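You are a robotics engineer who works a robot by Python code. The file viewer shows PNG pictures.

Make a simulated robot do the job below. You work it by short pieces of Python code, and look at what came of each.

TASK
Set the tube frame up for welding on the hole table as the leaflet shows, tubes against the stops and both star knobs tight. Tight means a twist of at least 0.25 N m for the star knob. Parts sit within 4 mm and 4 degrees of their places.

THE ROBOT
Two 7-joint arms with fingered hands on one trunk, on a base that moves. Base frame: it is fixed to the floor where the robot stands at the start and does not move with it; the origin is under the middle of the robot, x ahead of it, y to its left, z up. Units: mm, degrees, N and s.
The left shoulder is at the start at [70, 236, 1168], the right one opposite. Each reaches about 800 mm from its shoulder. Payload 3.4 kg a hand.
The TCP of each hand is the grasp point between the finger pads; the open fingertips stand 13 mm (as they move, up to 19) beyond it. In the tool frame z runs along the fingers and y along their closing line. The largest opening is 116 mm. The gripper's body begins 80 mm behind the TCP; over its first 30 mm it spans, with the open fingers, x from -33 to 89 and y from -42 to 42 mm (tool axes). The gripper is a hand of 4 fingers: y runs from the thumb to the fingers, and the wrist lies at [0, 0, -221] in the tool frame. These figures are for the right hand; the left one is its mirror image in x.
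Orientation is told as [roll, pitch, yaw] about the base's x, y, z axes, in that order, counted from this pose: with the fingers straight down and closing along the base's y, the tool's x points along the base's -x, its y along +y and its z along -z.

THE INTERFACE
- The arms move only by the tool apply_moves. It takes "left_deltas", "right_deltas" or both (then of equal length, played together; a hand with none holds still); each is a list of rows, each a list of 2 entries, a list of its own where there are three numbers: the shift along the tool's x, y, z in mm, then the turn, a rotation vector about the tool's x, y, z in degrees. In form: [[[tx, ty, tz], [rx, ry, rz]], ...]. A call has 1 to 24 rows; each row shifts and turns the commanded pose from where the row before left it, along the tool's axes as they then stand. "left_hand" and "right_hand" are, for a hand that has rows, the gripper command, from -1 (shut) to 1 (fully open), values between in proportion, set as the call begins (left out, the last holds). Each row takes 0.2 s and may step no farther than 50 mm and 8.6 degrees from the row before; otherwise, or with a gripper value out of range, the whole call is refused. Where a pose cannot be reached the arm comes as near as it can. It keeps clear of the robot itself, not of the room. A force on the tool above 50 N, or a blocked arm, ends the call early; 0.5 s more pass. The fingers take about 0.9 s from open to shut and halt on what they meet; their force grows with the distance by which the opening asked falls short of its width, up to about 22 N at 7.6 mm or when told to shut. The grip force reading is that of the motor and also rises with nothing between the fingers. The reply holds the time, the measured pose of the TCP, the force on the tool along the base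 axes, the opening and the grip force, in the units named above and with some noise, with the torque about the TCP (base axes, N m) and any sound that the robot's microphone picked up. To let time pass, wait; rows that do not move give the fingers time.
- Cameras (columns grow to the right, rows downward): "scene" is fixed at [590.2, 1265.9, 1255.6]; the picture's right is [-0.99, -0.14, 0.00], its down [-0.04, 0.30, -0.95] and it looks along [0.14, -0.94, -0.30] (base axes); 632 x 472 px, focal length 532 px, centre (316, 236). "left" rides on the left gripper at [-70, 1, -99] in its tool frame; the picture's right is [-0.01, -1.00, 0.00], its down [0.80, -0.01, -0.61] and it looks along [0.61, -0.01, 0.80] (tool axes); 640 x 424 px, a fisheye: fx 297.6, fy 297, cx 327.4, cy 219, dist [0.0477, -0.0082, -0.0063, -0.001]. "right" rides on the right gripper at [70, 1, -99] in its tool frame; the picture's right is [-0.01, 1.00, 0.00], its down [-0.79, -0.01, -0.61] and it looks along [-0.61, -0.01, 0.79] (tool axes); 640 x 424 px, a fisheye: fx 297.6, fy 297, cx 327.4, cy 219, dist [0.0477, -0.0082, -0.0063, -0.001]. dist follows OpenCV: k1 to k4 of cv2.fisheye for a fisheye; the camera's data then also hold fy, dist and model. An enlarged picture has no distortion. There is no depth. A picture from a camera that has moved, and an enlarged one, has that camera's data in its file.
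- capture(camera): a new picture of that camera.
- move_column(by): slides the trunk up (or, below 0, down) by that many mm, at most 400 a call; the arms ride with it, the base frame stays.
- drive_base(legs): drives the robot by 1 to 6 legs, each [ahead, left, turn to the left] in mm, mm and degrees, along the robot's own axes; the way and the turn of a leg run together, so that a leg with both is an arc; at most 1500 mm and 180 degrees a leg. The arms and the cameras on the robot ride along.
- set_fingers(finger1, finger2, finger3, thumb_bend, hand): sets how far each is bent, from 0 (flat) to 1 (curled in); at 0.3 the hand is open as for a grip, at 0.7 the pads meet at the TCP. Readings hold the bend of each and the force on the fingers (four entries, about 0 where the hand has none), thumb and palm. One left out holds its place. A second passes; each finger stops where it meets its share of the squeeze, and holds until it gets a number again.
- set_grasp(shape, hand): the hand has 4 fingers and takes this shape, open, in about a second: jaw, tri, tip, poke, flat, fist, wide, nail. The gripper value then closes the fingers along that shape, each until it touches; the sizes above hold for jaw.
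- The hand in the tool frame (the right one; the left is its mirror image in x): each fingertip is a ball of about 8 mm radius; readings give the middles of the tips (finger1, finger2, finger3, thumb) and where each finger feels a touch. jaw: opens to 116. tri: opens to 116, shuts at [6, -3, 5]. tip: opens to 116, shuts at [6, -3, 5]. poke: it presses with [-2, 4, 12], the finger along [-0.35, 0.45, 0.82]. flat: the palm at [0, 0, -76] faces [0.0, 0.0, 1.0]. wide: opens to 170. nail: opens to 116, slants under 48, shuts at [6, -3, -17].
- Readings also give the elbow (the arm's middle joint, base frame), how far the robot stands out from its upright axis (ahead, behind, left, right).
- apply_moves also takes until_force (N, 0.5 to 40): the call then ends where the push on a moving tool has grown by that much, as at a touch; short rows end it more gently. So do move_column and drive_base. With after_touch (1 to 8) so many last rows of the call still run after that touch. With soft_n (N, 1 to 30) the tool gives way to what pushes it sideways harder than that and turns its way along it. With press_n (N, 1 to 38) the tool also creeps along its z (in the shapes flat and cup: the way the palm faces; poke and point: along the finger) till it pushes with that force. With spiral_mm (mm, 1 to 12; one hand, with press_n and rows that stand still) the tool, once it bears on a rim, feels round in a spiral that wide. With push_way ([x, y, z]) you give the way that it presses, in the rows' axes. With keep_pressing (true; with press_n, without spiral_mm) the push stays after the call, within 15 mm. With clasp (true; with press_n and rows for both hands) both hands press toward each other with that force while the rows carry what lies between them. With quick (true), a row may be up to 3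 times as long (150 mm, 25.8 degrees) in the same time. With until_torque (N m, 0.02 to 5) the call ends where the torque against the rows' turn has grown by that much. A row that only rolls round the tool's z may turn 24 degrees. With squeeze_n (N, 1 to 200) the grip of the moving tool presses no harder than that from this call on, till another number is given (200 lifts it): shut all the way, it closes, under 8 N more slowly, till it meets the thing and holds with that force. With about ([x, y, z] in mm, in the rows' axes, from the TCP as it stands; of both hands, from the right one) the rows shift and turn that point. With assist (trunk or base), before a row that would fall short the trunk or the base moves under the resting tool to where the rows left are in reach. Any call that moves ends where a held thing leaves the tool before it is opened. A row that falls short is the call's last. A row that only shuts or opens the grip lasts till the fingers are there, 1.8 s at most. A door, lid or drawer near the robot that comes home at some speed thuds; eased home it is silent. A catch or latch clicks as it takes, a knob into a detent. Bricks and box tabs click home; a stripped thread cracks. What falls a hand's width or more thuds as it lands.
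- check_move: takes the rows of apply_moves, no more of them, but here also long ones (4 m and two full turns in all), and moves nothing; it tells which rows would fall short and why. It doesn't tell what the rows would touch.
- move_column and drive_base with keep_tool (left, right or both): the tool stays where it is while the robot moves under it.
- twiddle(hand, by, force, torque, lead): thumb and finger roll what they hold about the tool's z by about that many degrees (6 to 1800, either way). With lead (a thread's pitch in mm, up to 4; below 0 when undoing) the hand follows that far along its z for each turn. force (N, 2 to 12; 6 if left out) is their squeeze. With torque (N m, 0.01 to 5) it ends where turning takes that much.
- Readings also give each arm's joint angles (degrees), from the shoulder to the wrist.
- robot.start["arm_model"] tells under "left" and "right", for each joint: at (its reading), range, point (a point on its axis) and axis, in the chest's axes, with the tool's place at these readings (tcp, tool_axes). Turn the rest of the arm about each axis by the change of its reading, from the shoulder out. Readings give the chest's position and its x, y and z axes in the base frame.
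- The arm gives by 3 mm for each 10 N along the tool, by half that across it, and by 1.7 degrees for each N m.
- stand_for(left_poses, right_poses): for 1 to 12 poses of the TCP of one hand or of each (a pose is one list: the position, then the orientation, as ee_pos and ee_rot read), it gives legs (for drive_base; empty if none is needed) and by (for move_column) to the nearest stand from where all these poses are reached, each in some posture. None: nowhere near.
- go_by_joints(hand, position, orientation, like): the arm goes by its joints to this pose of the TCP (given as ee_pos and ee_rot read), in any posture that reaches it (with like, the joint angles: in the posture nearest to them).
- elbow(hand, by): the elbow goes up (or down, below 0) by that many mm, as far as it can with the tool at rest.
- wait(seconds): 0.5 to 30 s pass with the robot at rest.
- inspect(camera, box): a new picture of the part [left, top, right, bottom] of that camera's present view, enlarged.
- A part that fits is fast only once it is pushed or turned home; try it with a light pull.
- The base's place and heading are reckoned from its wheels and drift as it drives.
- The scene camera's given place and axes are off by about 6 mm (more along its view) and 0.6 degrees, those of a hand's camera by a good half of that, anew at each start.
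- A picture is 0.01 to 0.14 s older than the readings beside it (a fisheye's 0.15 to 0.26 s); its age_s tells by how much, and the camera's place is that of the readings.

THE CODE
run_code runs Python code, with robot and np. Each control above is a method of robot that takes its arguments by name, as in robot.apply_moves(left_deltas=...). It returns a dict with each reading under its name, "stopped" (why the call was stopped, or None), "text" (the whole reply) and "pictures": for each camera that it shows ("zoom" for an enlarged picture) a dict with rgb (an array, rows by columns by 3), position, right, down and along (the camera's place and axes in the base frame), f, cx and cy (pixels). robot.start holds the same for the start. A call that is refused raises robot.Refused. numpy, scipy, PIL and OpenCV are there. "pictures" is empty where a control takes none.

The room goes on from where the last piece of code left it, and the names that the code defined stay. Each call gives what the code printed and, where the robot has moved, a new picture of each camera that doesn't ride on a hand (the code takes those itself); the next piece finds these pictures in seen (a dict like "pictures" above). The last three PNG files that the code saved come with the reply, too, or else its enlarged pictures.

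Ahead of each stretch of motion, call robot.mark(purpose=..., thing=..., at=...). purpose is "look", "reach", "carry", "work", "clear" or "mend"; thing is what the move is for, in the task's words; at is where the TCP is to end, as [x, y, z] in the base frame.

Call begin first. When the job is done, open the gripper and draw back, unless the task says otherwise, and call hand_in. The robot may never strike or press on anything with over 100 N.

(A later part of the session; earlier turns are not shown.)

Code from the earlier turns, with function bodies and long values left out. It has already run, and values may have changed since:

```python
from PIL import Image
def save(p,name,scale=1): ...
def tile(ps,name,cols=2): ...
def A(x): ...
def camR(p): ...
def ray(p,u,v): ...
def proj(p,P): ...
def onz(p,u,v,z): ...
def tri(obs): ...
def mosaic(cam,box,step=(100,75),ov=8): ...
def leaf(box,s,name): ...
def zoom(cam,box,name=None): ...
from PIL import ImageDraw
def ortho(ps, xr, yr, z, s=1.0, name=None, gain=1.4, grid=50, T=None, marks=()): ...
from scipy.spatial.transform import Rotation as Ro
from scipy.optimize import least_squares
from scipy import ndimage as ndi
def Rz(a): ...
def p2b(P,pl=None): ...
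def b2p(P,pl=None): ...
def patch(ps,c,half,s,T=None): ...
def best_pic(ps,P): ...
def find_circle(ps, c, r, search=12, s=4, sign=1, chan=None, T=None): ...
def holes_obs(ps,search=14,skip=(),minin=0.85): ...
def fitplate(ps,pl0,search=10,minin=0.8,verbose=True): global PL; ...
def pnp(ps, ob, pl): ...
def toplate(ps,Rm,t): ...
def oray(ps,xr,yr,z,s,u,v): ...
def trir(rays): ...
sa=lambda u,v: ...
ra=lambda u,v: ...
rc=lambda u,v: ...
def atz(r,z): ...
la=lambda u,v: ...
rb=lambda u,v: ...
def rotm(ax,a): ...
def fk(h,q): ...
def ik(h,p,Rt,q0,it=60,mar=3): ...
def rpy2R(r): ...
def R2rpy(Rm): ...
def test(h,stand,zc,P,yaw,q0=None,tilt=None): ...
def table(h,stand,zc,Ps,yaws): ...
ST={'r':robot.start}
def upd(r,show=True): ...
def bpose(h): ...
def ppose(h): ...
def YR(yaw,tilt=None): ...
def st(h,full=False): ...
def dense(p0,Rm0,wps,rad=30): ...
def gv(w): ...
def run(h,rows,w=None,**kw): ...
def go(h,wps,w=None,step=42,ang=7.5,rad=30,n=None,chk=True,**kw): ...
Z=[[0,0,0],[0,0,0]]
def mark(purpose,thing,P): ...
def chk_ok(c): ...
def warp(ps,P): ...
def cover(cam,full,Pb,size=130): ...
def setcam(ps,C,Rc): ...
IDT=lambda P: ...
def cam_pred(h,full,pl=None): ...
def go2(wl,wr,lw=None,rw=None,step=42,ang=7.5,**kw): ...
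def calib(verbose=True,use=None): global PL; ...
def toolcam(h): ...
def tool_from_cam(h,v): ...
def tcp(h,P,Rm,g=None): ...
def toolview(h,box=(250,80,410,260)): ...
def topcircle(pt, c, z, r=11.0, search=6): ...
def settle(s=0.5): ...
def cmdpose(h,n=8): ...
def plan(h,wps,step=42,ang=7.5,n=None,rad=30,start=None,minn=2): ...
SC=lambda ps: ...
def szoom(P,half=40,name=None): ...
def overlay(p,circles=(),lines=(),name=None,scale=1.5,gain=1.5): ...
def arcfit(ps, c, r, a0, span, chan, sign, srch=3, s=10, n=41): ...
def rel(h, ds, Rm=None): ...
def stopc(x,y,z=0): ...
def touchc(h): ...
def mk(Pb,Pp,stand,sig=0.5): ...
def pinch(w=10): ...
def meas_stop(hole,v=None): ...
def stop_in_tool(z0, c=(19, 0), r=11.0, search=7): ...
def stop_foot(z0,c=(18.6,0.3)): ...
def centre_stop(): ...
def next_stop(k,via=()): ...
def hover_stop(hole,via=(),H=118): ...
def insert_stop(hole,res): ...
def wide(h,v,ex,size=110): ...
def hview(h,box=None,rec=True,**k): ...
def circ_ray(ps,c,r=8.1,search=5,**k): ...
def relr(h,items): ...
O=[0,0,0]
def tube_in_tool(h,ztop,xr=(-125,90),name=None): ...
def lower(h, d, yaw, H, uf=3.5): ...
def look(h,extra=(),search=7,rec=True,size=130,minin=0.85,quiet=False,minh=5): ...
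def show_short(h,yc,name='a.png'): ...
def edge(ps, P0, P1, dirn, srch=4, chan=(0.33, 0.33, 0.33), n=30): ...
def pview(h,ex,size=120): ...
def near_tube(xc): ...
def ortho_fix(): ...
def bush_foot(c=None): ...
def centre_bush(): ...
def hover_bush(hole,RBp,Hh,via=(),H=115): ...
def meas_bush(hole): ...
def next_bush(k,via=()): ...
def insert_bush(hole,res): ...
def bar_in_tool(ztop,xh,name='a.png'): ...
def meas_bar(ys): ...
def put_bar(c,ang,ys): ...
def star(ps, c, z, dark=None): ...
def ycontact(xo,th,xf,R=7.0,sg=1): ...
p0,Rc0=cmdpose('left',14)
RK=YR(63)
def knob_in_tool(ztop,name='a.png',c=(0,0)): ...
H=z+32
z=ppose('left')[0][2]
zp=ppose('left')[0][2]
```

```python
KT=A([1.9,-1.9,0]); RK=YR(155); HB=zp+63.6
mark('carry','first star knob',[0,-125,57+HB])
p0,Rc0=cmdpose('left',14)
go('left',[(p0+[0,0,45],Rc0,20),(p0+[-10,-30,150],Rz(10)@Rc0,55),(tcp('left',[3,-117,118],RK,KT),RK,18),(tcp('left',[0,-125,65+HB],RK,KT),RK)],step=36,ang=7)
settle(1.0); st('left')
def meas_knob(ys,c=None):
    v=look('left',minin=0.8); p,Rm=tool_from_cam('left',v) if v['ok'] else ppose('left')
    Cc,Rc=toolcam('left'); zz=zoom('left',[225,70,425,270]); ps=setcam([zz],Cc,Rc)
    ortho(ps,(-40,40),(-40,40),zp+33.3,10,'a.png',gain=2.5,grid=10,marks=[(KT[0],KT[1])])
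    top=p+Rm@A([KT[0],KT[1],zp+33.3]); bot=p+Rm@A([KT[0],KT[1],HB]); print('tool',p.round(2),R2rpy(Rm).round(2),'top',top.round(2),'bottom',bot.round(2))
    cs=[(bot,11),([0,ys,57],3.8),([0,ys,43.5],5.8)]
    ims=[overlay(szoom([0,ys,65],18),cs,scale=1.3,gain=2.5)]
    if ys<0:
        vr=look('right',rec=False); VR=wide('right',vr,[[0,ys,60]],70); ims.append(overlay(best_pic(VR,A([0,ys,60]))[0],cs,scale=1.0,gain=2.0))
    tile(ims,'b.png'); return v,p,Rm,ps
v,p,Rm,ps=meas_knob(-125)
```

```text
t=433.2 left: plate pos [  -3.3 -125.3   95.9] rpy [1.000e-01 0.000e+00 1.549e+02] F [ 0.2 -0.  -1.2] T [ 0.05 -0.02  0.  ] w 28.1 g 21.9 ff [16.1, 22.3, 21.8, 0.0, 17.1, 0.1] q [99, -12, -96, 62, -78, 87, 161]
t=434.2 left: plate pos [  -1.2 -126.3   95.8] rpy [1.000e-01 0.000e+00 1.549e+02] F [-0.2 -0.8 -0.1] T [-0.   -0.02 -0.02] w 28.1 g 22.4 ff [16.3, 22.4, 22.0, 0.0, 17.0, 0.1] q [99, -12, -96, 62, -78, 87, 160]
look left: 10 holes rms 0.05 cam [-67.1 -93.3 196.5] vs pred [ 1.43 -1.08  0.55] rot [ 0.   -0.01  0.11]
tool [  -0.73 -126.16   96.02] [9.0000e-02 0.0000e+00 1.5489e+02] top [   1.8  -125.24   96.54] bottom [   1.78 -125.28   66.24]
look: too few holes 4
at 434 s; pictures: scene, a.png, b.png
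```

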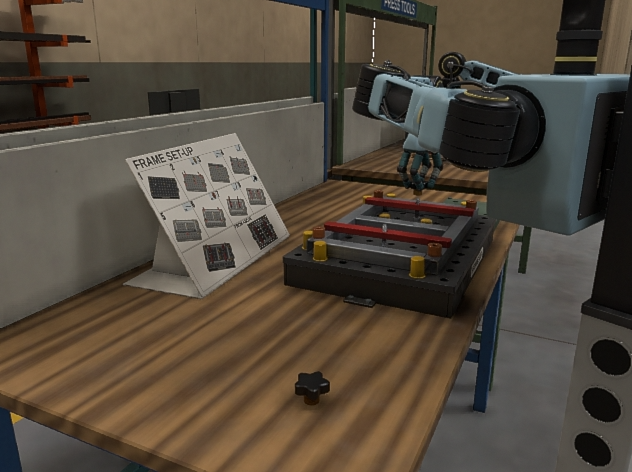

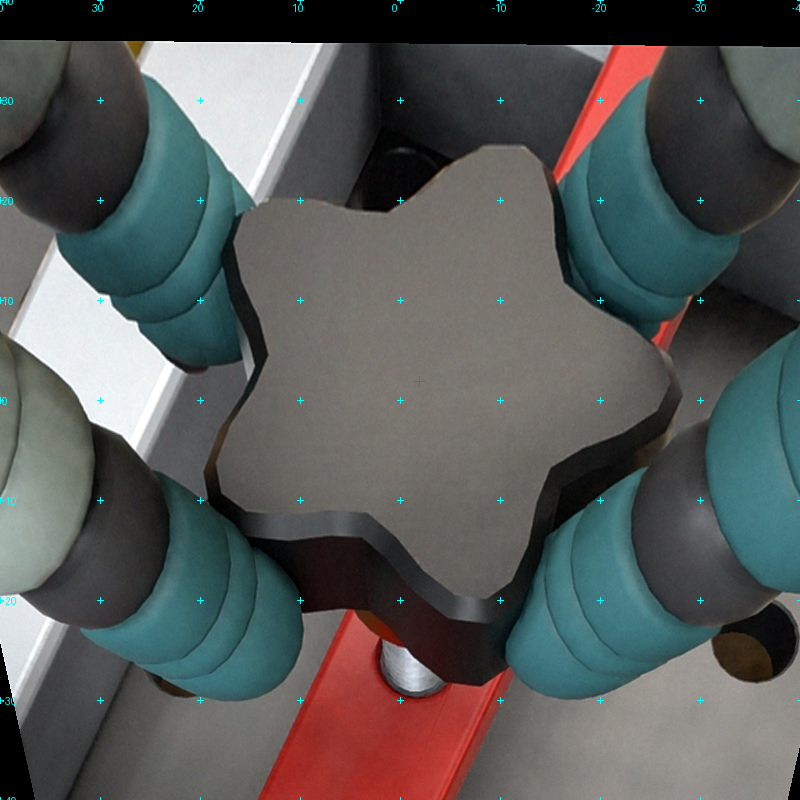

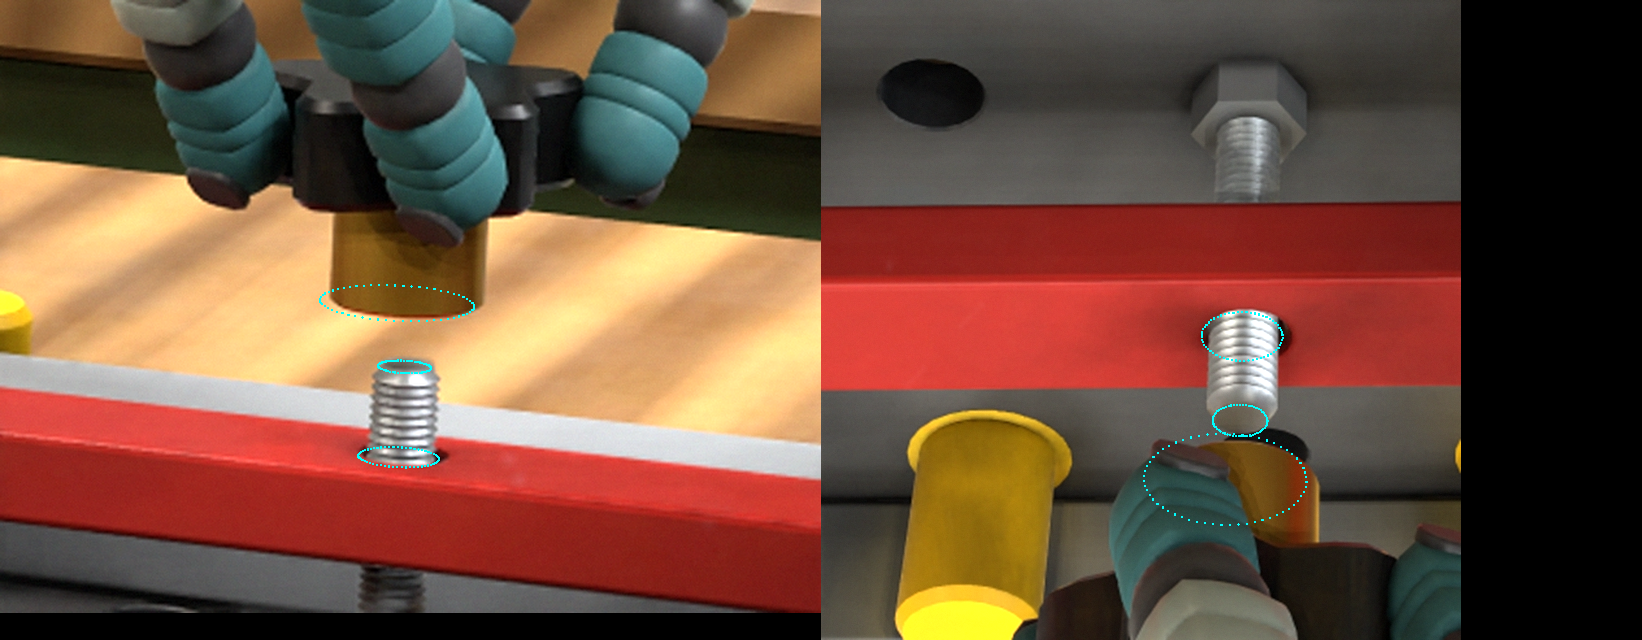

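```python
def knob_curves(x):
    # x: bottom centre(3), tilt rotvec x,y (deg), lobe angle
    Rk=Ro.from_rotvec([x[3],x[4],0],degrees=True).as_matrix(); t=np.radians(np.arange(0,360,4))
    def st_(z,dr=0): r=21+dr+3.85*np.cos(5*(t-np.radians(x[5]))); return x[:3]+np.stack([r*np.cos(t),r*np.sin(t),np.full_like(t,z)],1)@Rk.T
    def ci(z,r): return x[:3]+np.stack([r*np.cos(t),r*np.sin(t),np.full_like(t,z)],1)@Rk.T
    return dict(top=st_(KH,-1.2),edge=st_(KH-1.2),under=st_(KS),hub0=ci(0,11),hub1=ci(KS,11)),Rk
KH=31.5; KS=16.5
def draw(p,curves,scale=1.0,gain=2.5,crop=None):
    I=Image.fromarray(np.clip(p['rgb']*float(gain),0,255).astype('uint8')); I=I.resize((int(I.width*scale),int(I.height*scale)),Image.LANCZOS); d=ImageDraw.Draw(I)
    for c in curves:
        for u,v_ in proj(p,c)*scale: d.point([u,v_],fill=(0,255,255)); d.point([u+1,v_],fill=(0,255,255))
    return np.array(I.crop(crop) if crop else I)
# reference: the other knob standing on the bench
zk=szoom([-54.5,576,-48],26); cv_,_=knob_curves(A([-54.6,576.3,-63.6,0,0,51.8])); Image.fromarray(draw(zk,cv_.values(),2)).save('c.png')
zs=szoom([0,-125,80],15); hl=setcam([zoom('left',[255,95,405,245])],v['C'],v['Rc'])[0]
lob=R2rpy(Rm)[2]+180-50; x0=A([0.5,-125.3,66.4,0,3,lob]); cv_,_=knob_curves(x0)
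tile([draw(zs,cv_.values(),1.5),draw(hl,cv_.values(),1.2)],'a.png')
```

```text
at 434 s; pictures: c.png, a.png
```

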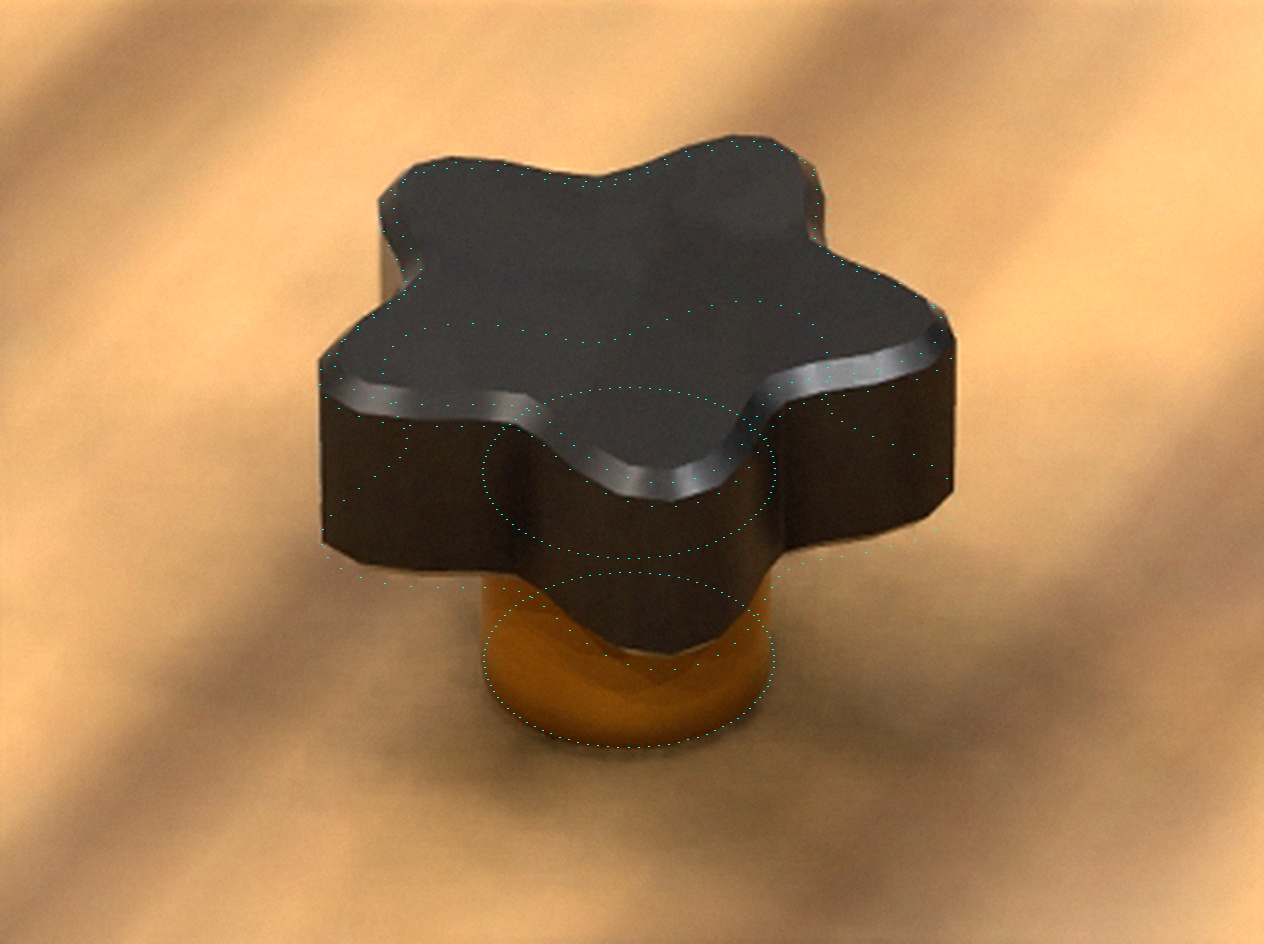

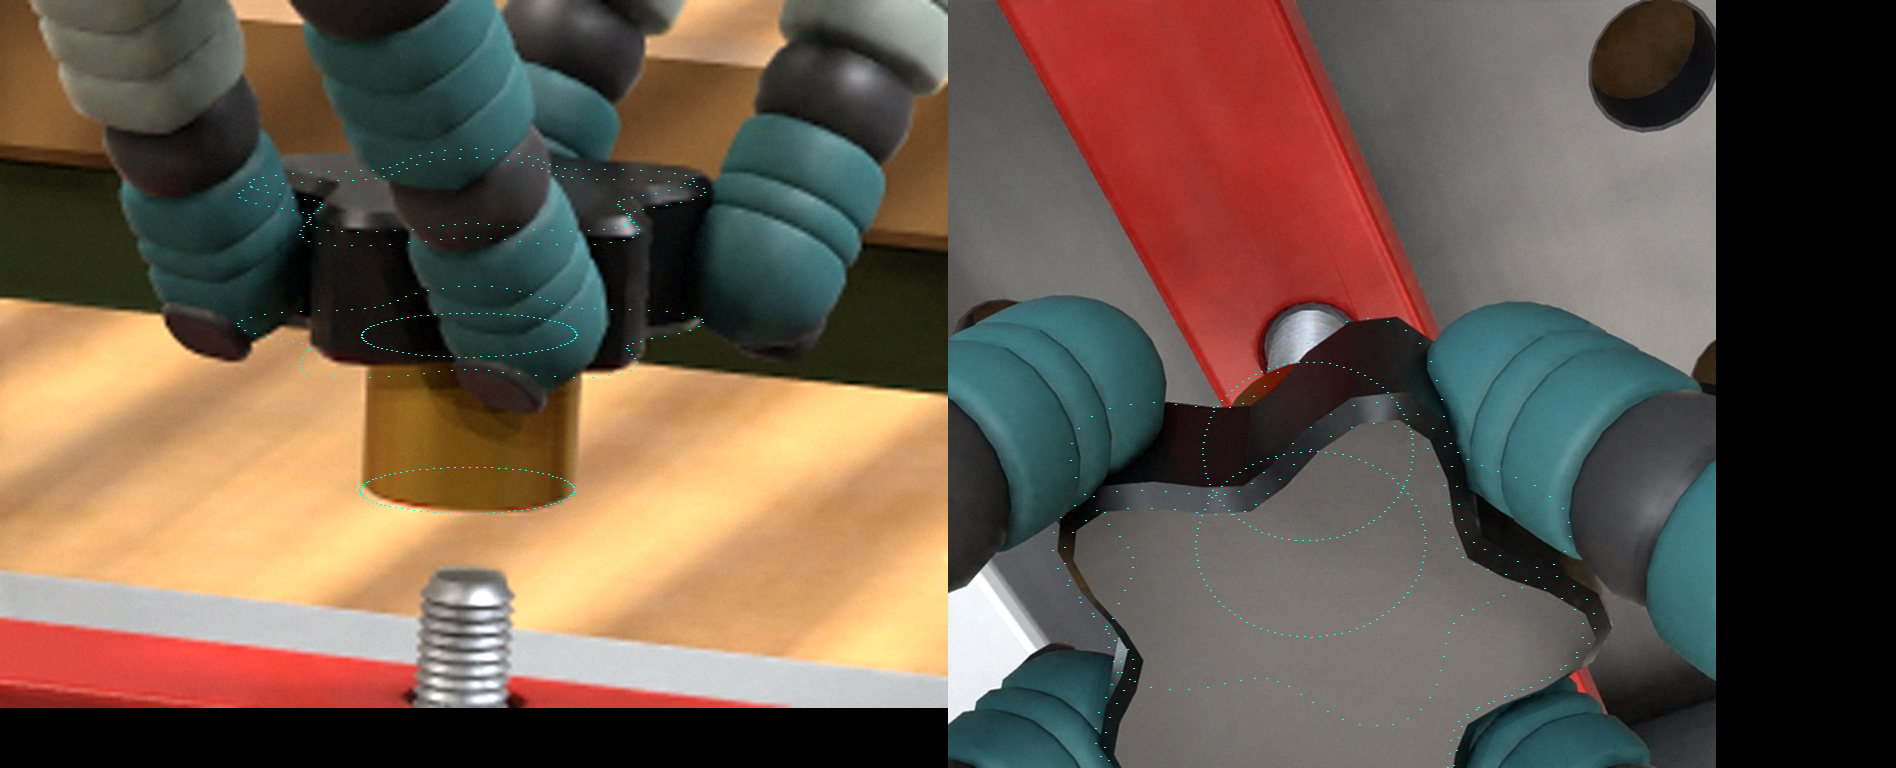

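```python
KH=32; KS=18
def kpts(x,p,kind):
    Rk=Ro.from_rotvec([x[3],x[4],0],degrees=True).as_matrix(); C=A(p['position']); dv=C-x[:3]; a0=np.arctan2(dv[1],dv[0])
    def W(r,t,z): return x[:3]+np.stack([r*np.cos(t),r*np.sin(t),np.zeros_like(t)+z],1)@Rk.T
    sr=lambda t,dr:21+dr+3.85*np.cos(5*(t-np.radians(x[5])))
    out=[]
    if kind=='hand':
        t=np.radians(np.arange(0,360,4))+np.radians(x[5]); out.append((W(sr(t,-1.3),t,KH),W(sr(t+.01,-1.3),t+.01,KH)))
        t=a0+np.radians(np.linspace(-45,45,30)); out.append((W(11,t,0),W(11,t+.01,0)))
    else:
        t=a0+np.radians(np.linspace(-70,70,30)); out.append((W(11,t,0),W(11,t+.01,0)))
        for s in (-1,1):
            t=np.full(15,a0+s*np.pi/2); zz=np.linspace(1,11,15); out.append((W(11,t,zz),W(11,t,zz+.1)))
        t=a0+np.radians(np.linspace(-100,100,50)); out.append((W(sr(t,0),t,KS),W(sr(t+.01,0),t+.01,KS)))
    return proj(p,np.vstack([o[0] for o in out])),proj(p,np.vstack([o[1] for o in out]))
def fit_knob(x,views,srs=(9,5,3,3)):
    x=A(x)
    for sr in srs:
        T=[]
        for p,kind in views:
            u,u2=kpts(x,p,kind); tn=u2-u; tn/=np.linalg.norm(tn,axis=1)[:,None]; n=np.stack([-tn[:,1],tn[:,0]],1)
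            ds=np.arange(-sr,sr+.1,0.25); S=u[:,None,:]+n[:,None,:]*ds[None,:,None]-0.5
            im=np.log(ndi.gaussian_filter(p['rgb'].astype(float),(0.8,0.8,0))+10)
            g=np.stack([ndi.map_coordinates(im[...,k],[S[...,1],S[...,0]],order=1) for k in range(3)],-1)
            G=np.linalg.norm(np.gradient(g,axis=1),axis=-1); j=G.argmax(1); ok=(G.max(1)>0.012)&(j>0)&(j<len(ds)-1)
            k=np.linalg.norm(A(p['position'])-x[:3])/p['f']
            T.append((p,kind,n,(u*n).sum(1)+ds[j],ok,k))
        def res(y): return np.concatenate([(((kpts(y,p,kind)[0]*n).sum(1)-t)*k)[ok] for p,kind,n,t,ok,k in T]+[(y-x)*0.02])
        f=least_squares(res,x,loss='cauchy',f_scale=0.12); x=f.x
    return x,(np.abs(f.fun)<0.2).mean()
hl=setcam([zoom('left',[235,110,415,290])],v['C'],v['Rc'])[0]
xk,inl=fit_knob([0.05,-124.5,66.4,-1.3,1.7,lob],[(zs,'scene'),(hl,'hand')]); print(xk.round(2),inl)
cv_,Rk=knob_curves(xk); tile([draw(zs,cv_.values(),1.5),draw(hl,cv_.values(),1.2)],'a.png')
print('in tool',Rm.T@(xk[:3]-p),Rm.T@(xk[:3]+Rk[:,2]*32-p))
```

```text
[   0.6  -125.5    67.52   -3.81   -0.64  283.45] 0.62
in tool [ 0.92176421 -1.2005913  28.49912643] [-0.30391459 -2.92438703 -3.43089455]
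at 434 s; pictures: a.png
```

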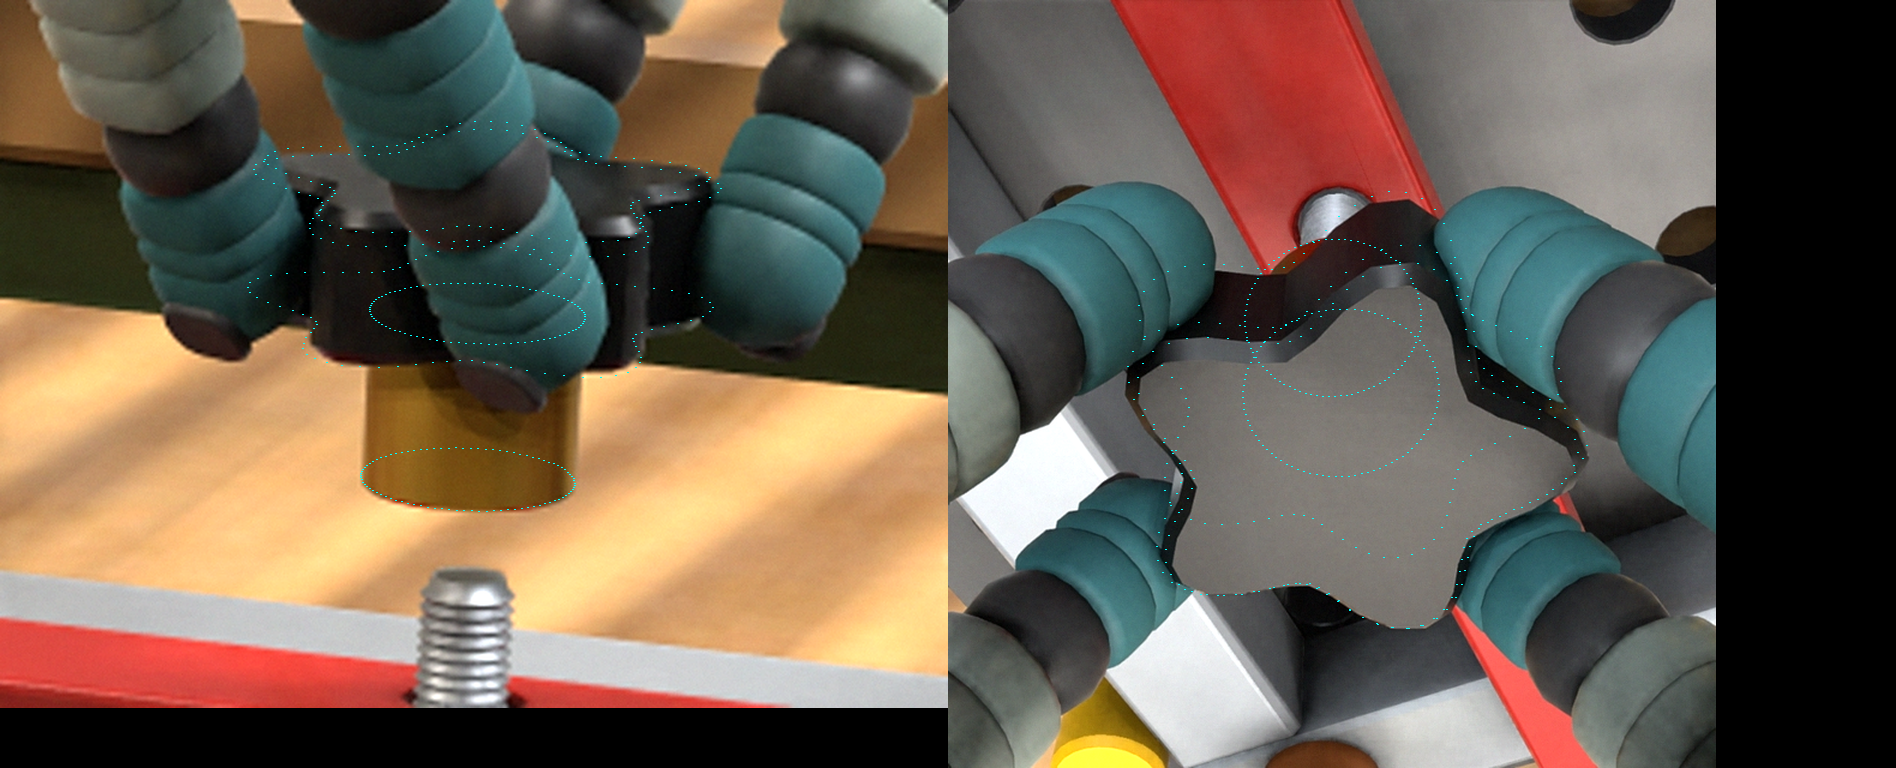

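```python
xm=A([0.05,-124.5,66.5,-1.3,1.7,283.5]); cv_,Rk=knob_curves(xm)
tile([draw(zs,cv_.values(),1.5),draw(hl,cv_.values(),1.2)],'a.png')
VR=setcam([zoom('right',[285,270,365,350])],*cam_pred('right',robot.capture(camera='right')['pictures']['right']))
Image.fromarray(draw(VR[0],list(cv_.values())+[A([[5*np.cos(t),-125+5*np.sin(t),55] for t in np.linspace(0,6.3,40)])],1.4,2.0)).save('b.png')
```

```text
at 434 s; pictures: a.png, b.png
```

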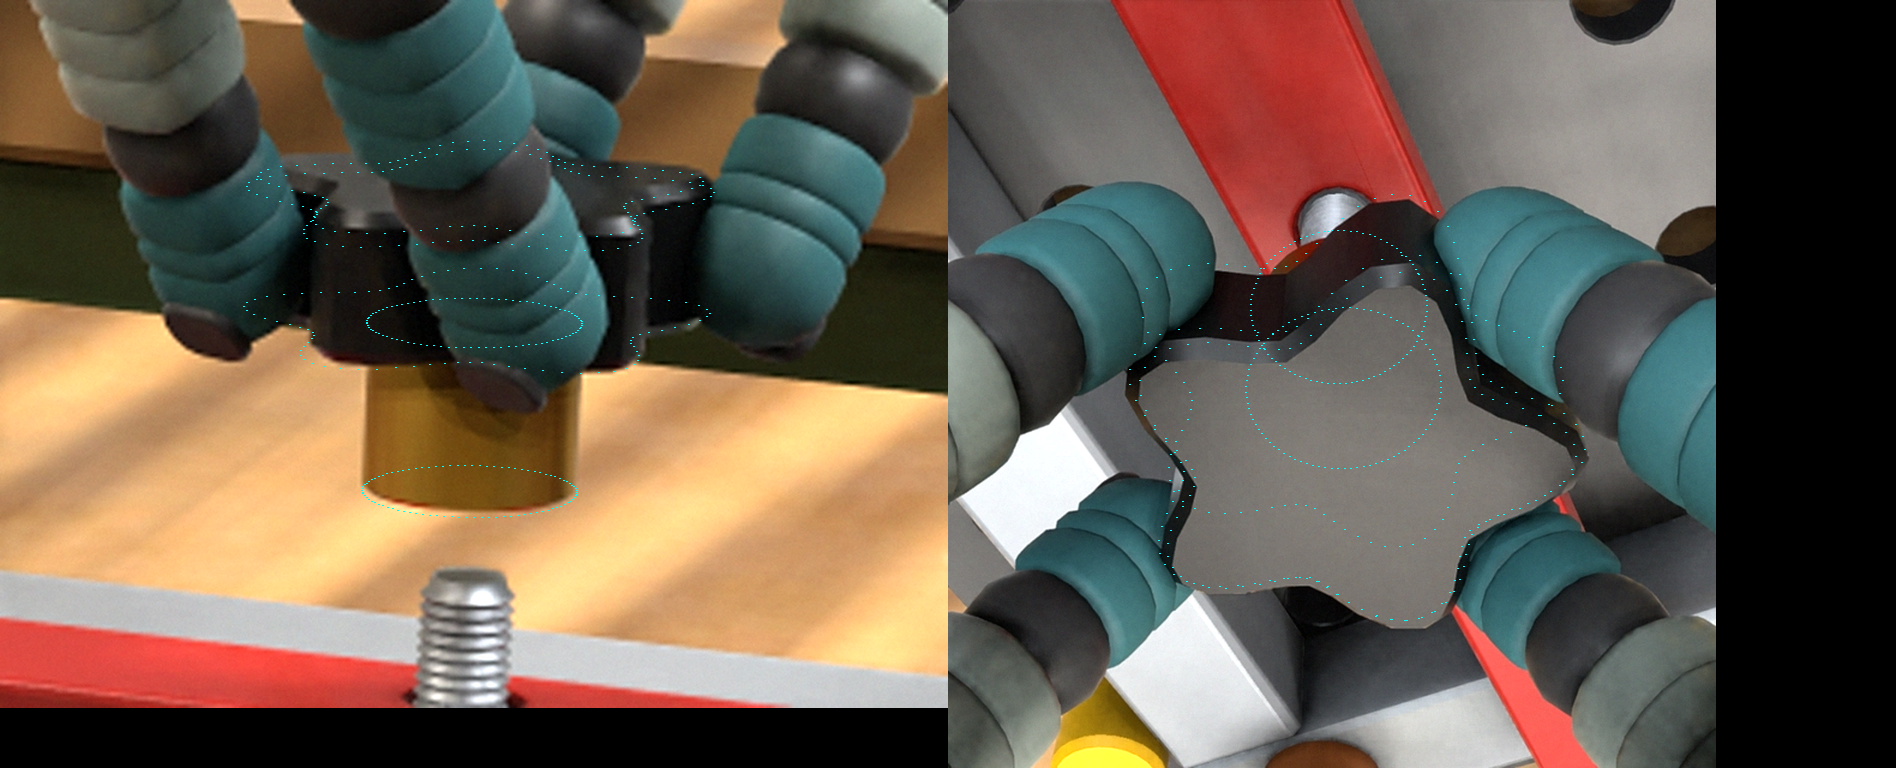

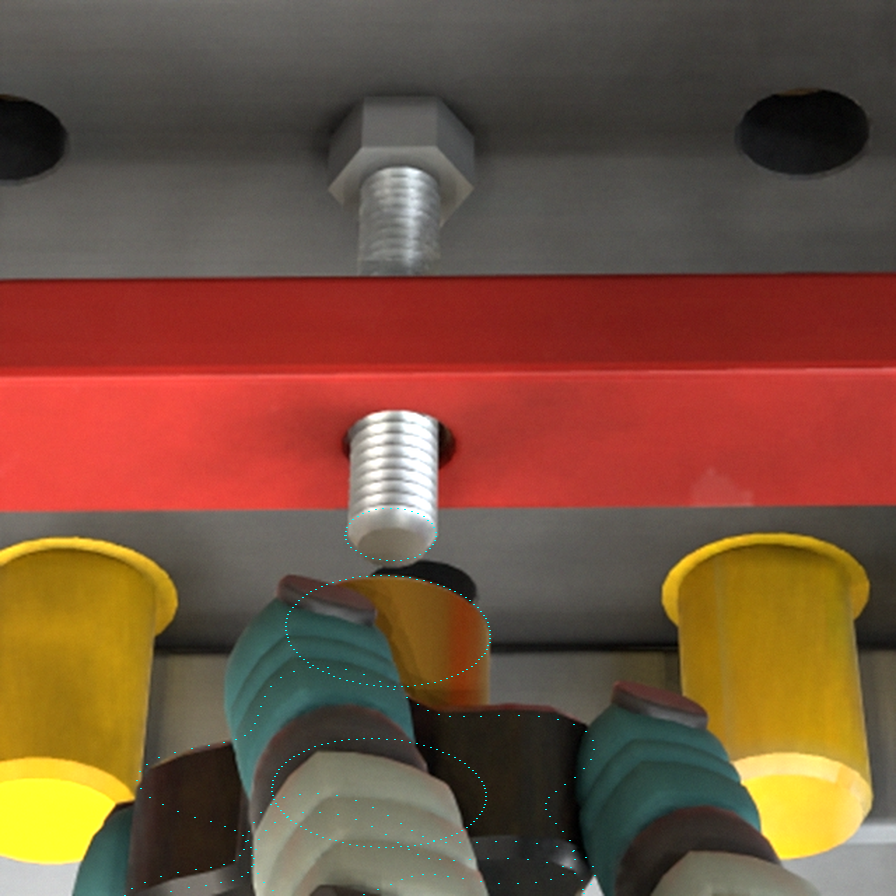

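```python
mark('work','first star knob onto its stud',[-2,-126,84])
z0=ppose('left')[0][2]
r=run('left',rel('left',[[-0.4,-0.2,-2.5],[0,0,-2.5],[0,0,-2]]+[[0,0,-1]]*12),until_force=4); settle(); st('left'); print('drop',z0-ppose('left')[0][2])
print(ST['r']['text'][:300])
def kview(ys,zb=None,name='a.png'):
    cs=[([0,ys,43.5],11)]+([([0,ys,zb],11)] if zb else [])
    return overlay(szoom([0,ys,62],17),cs,scale=1.4,gain=2.3,name=name)
kview(-125,66.6-(z0-ppose('left')[0][2]));
```

```text
STOPPED: stopped in row 10 (left hand): the force on the tool changed by as much as was asked; the commanded pose now lies on the row's line, as far along as the tool got
t=437.3 left: plate pos [  -3.7 -125.6   83.7] rpy [  0.    0.  154.9] F [ 1.2  1.1 -0.7] T [ 0.   -0.05 -0.02] w 26.4 g 22.5 ff [19.2, 27.0, 21.9, 0.0, 13.9, 0.0] q [98, -13, -97, 62, -79, 86, 161]
drop 12.100000000000023
t: 437.3
left_ee_pos: [529.2, -29.1, 965.6]
left_ee_rot: [0.0, 0.0, 139.3]
left_force: [1.4, 0.7, -0.7]
left_mean force: [1.07, -0.07, -1.03]
left_torque: [-0.01, -0.05, -0.02]
left_width: 26.4
left_grasp_force: 22.5
left_shape: jaw
left_bend: [0.67, 0.61, 0.62, 0.62]
left_finger forces: [19.2, 27.0
at 437 s; pictures: scene, a.png
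```

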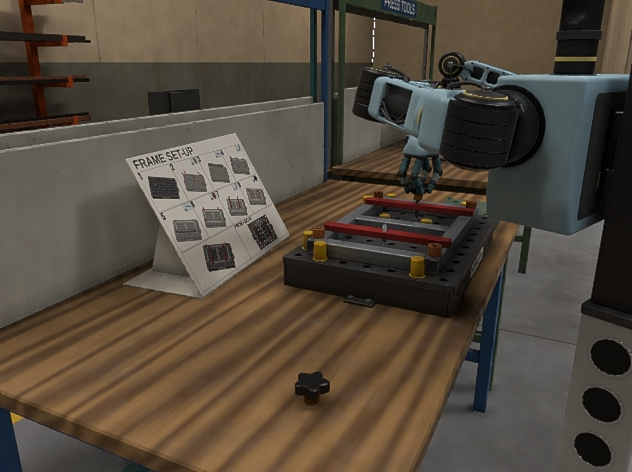

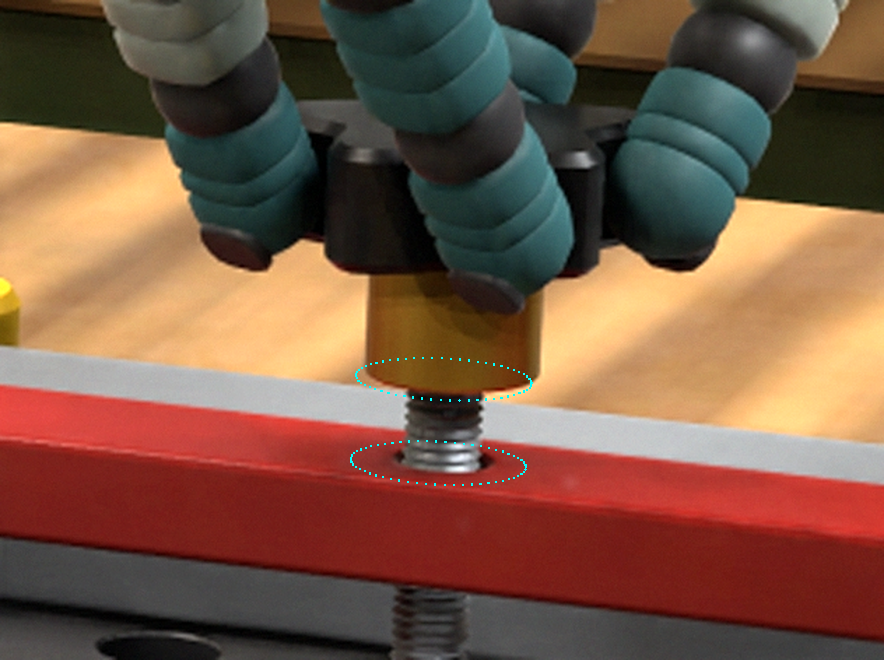

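```python
st('left',True); print(ST['r']['left_touch'])
v,p,Rm,ps=meas_knob(-125)
```

```text
t=437.3 left: plate pos [  -3.7 -125.6   83.7] rpy [  0.    0.  154.9] F [ 1.2  1.1 -0.7] T [ 0.   -0.05 -0.02] w 26.4 g 22.5 ff [19.2, 27.0, 21.9, 0.0, 13.9, 0.0] q [98, -13, -97, 62, -79, 86, 161]
  tips [[-19.3, 13.3, 2.1], [19.1, 21.0, 4.1], [19.2, -19.2, 3.8], [-18.7, -17.0, 3.4]] bend [0.67, 0.61, 0.62, 0.62] chest [264.0, 344.8, 1169.3]
[[-13.4, 12.3, 2.5], [16.9, 16.8, 3.5], [18.3, -16.1, 4.2], [-16.5, -12.0, 3.0]]
look left: 8 holes rms 0.05 cam [-68.3 -93.8 184.7] vs pred [ 2.15 -0.68  0.41] rot [ 0.01 -0.05  0.04]
tool [  -1.71 -126.57   84.28] [9.0000e-02 8.0000e-02 1.5488e+02] top [   0.81 -125.66   84.8 ] bottom [   0.83 -125.71   54.51]
look: too few holes 2
at 437 s; pictures: a.png, b.png
```

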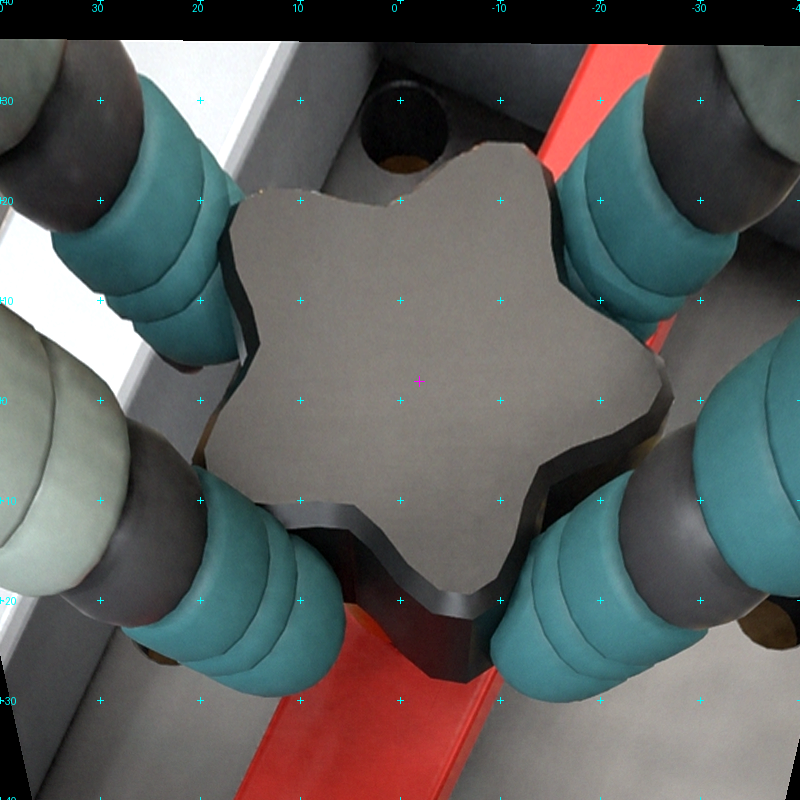

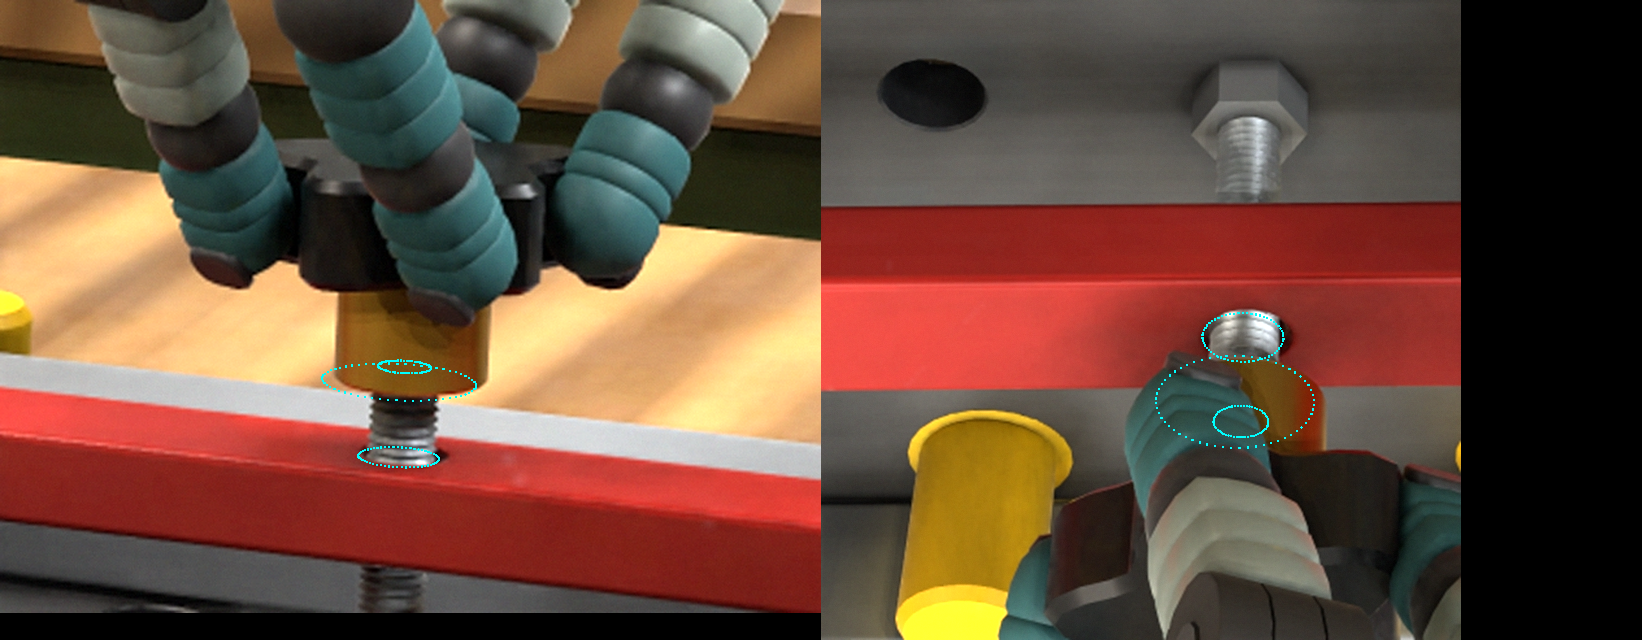

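```python
def about_rows(h,Pp,rotvecs,shifts=None,start=None):
    # turn about the plate-frame point Pp (relative to the commanded pose) by plate-frame rotation vectors
    p,Rm=start or cmdpose(h,14); Pp=A(Pp); rows=[]
    for i,w in enumerate(rotvecs):
        Q=Ro.from_rotvec(w,degrees=True).as_matrix(); s=A(shifts[i]) if shifts else np.zeros(3)
        p2=Pp+Q@(p-Pp)+s; R2=Q@Rm; Pp=Pp+s
        rows.append([(Rm.T@(p2-p)).round(3).tolist(),Ro.from_matrix(Rm.T@R2).as_rotvec(degrees=True).round(3).tolist()]); p,Rm=p2,R2
    return rows
mark('work','first star knob, start the thread',[-3,-126,82])
pc,Rc0=cmdpose('left',14); foot=pc+(A([-1.0,-126.0,55.3])-p)
run('left',about_rows('left',foot,[[0,-1.5,0]]*2,[[0.4,0.4,0]]*2,(pc,Rc0))); settle(); st('left')
kview(-125,55.3,'a.png');
```

```text
t=438.9 left: plate pos [  -4.1 -126.4   84.1] rpy [ -1.2   2.6 154.7] F [ 0.4  0.  -0.8] T [-0.01  0.02 -0.02] w 25.5 g 22.0 ff [18.8, 27.4, 22.2, 0.1, 14.2, 0.1] q [99, -13, -98, 64, -81, 86, 163]
at 439 s; pictures: scene, a.png
```

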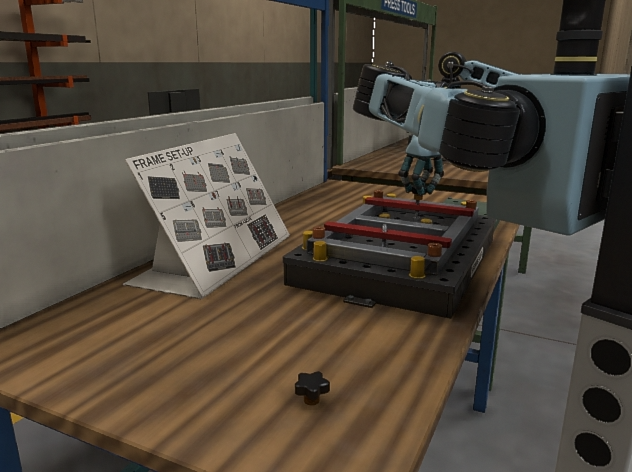

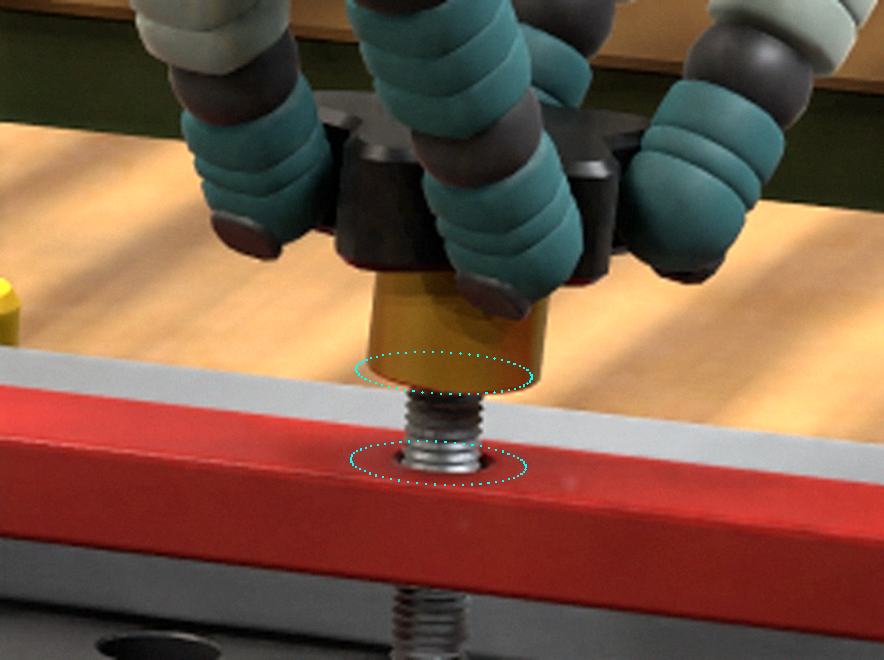

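```python
import inspect as _i
st('left',True)
```

```text
t=438.9 left: plate pos [  -4.1 -126.4   84.1] rpy [ -1.2   2.6 154.7] F [ 0.4  0.  -0.8] T [-0.01  0.02 -0.02] w 25.5 g 22.0 ff [18.8, 27.4, 22.2, 0.1, 14.2, 0.1] q [99, -13, -98, 64, -81, 86, 163]
  tips [[-19.3, 14.1, 3.4], [18.4, 22.0, 4.0], [19.2, -19.2, 3.8], [-18.7, -17.0, 3.4]] bend [0.67, 0.61, 0.62, 0.62] chest [263.6, 344.8, 1169.3]
at 439 s; pictures: none, as the robot has not moved
```

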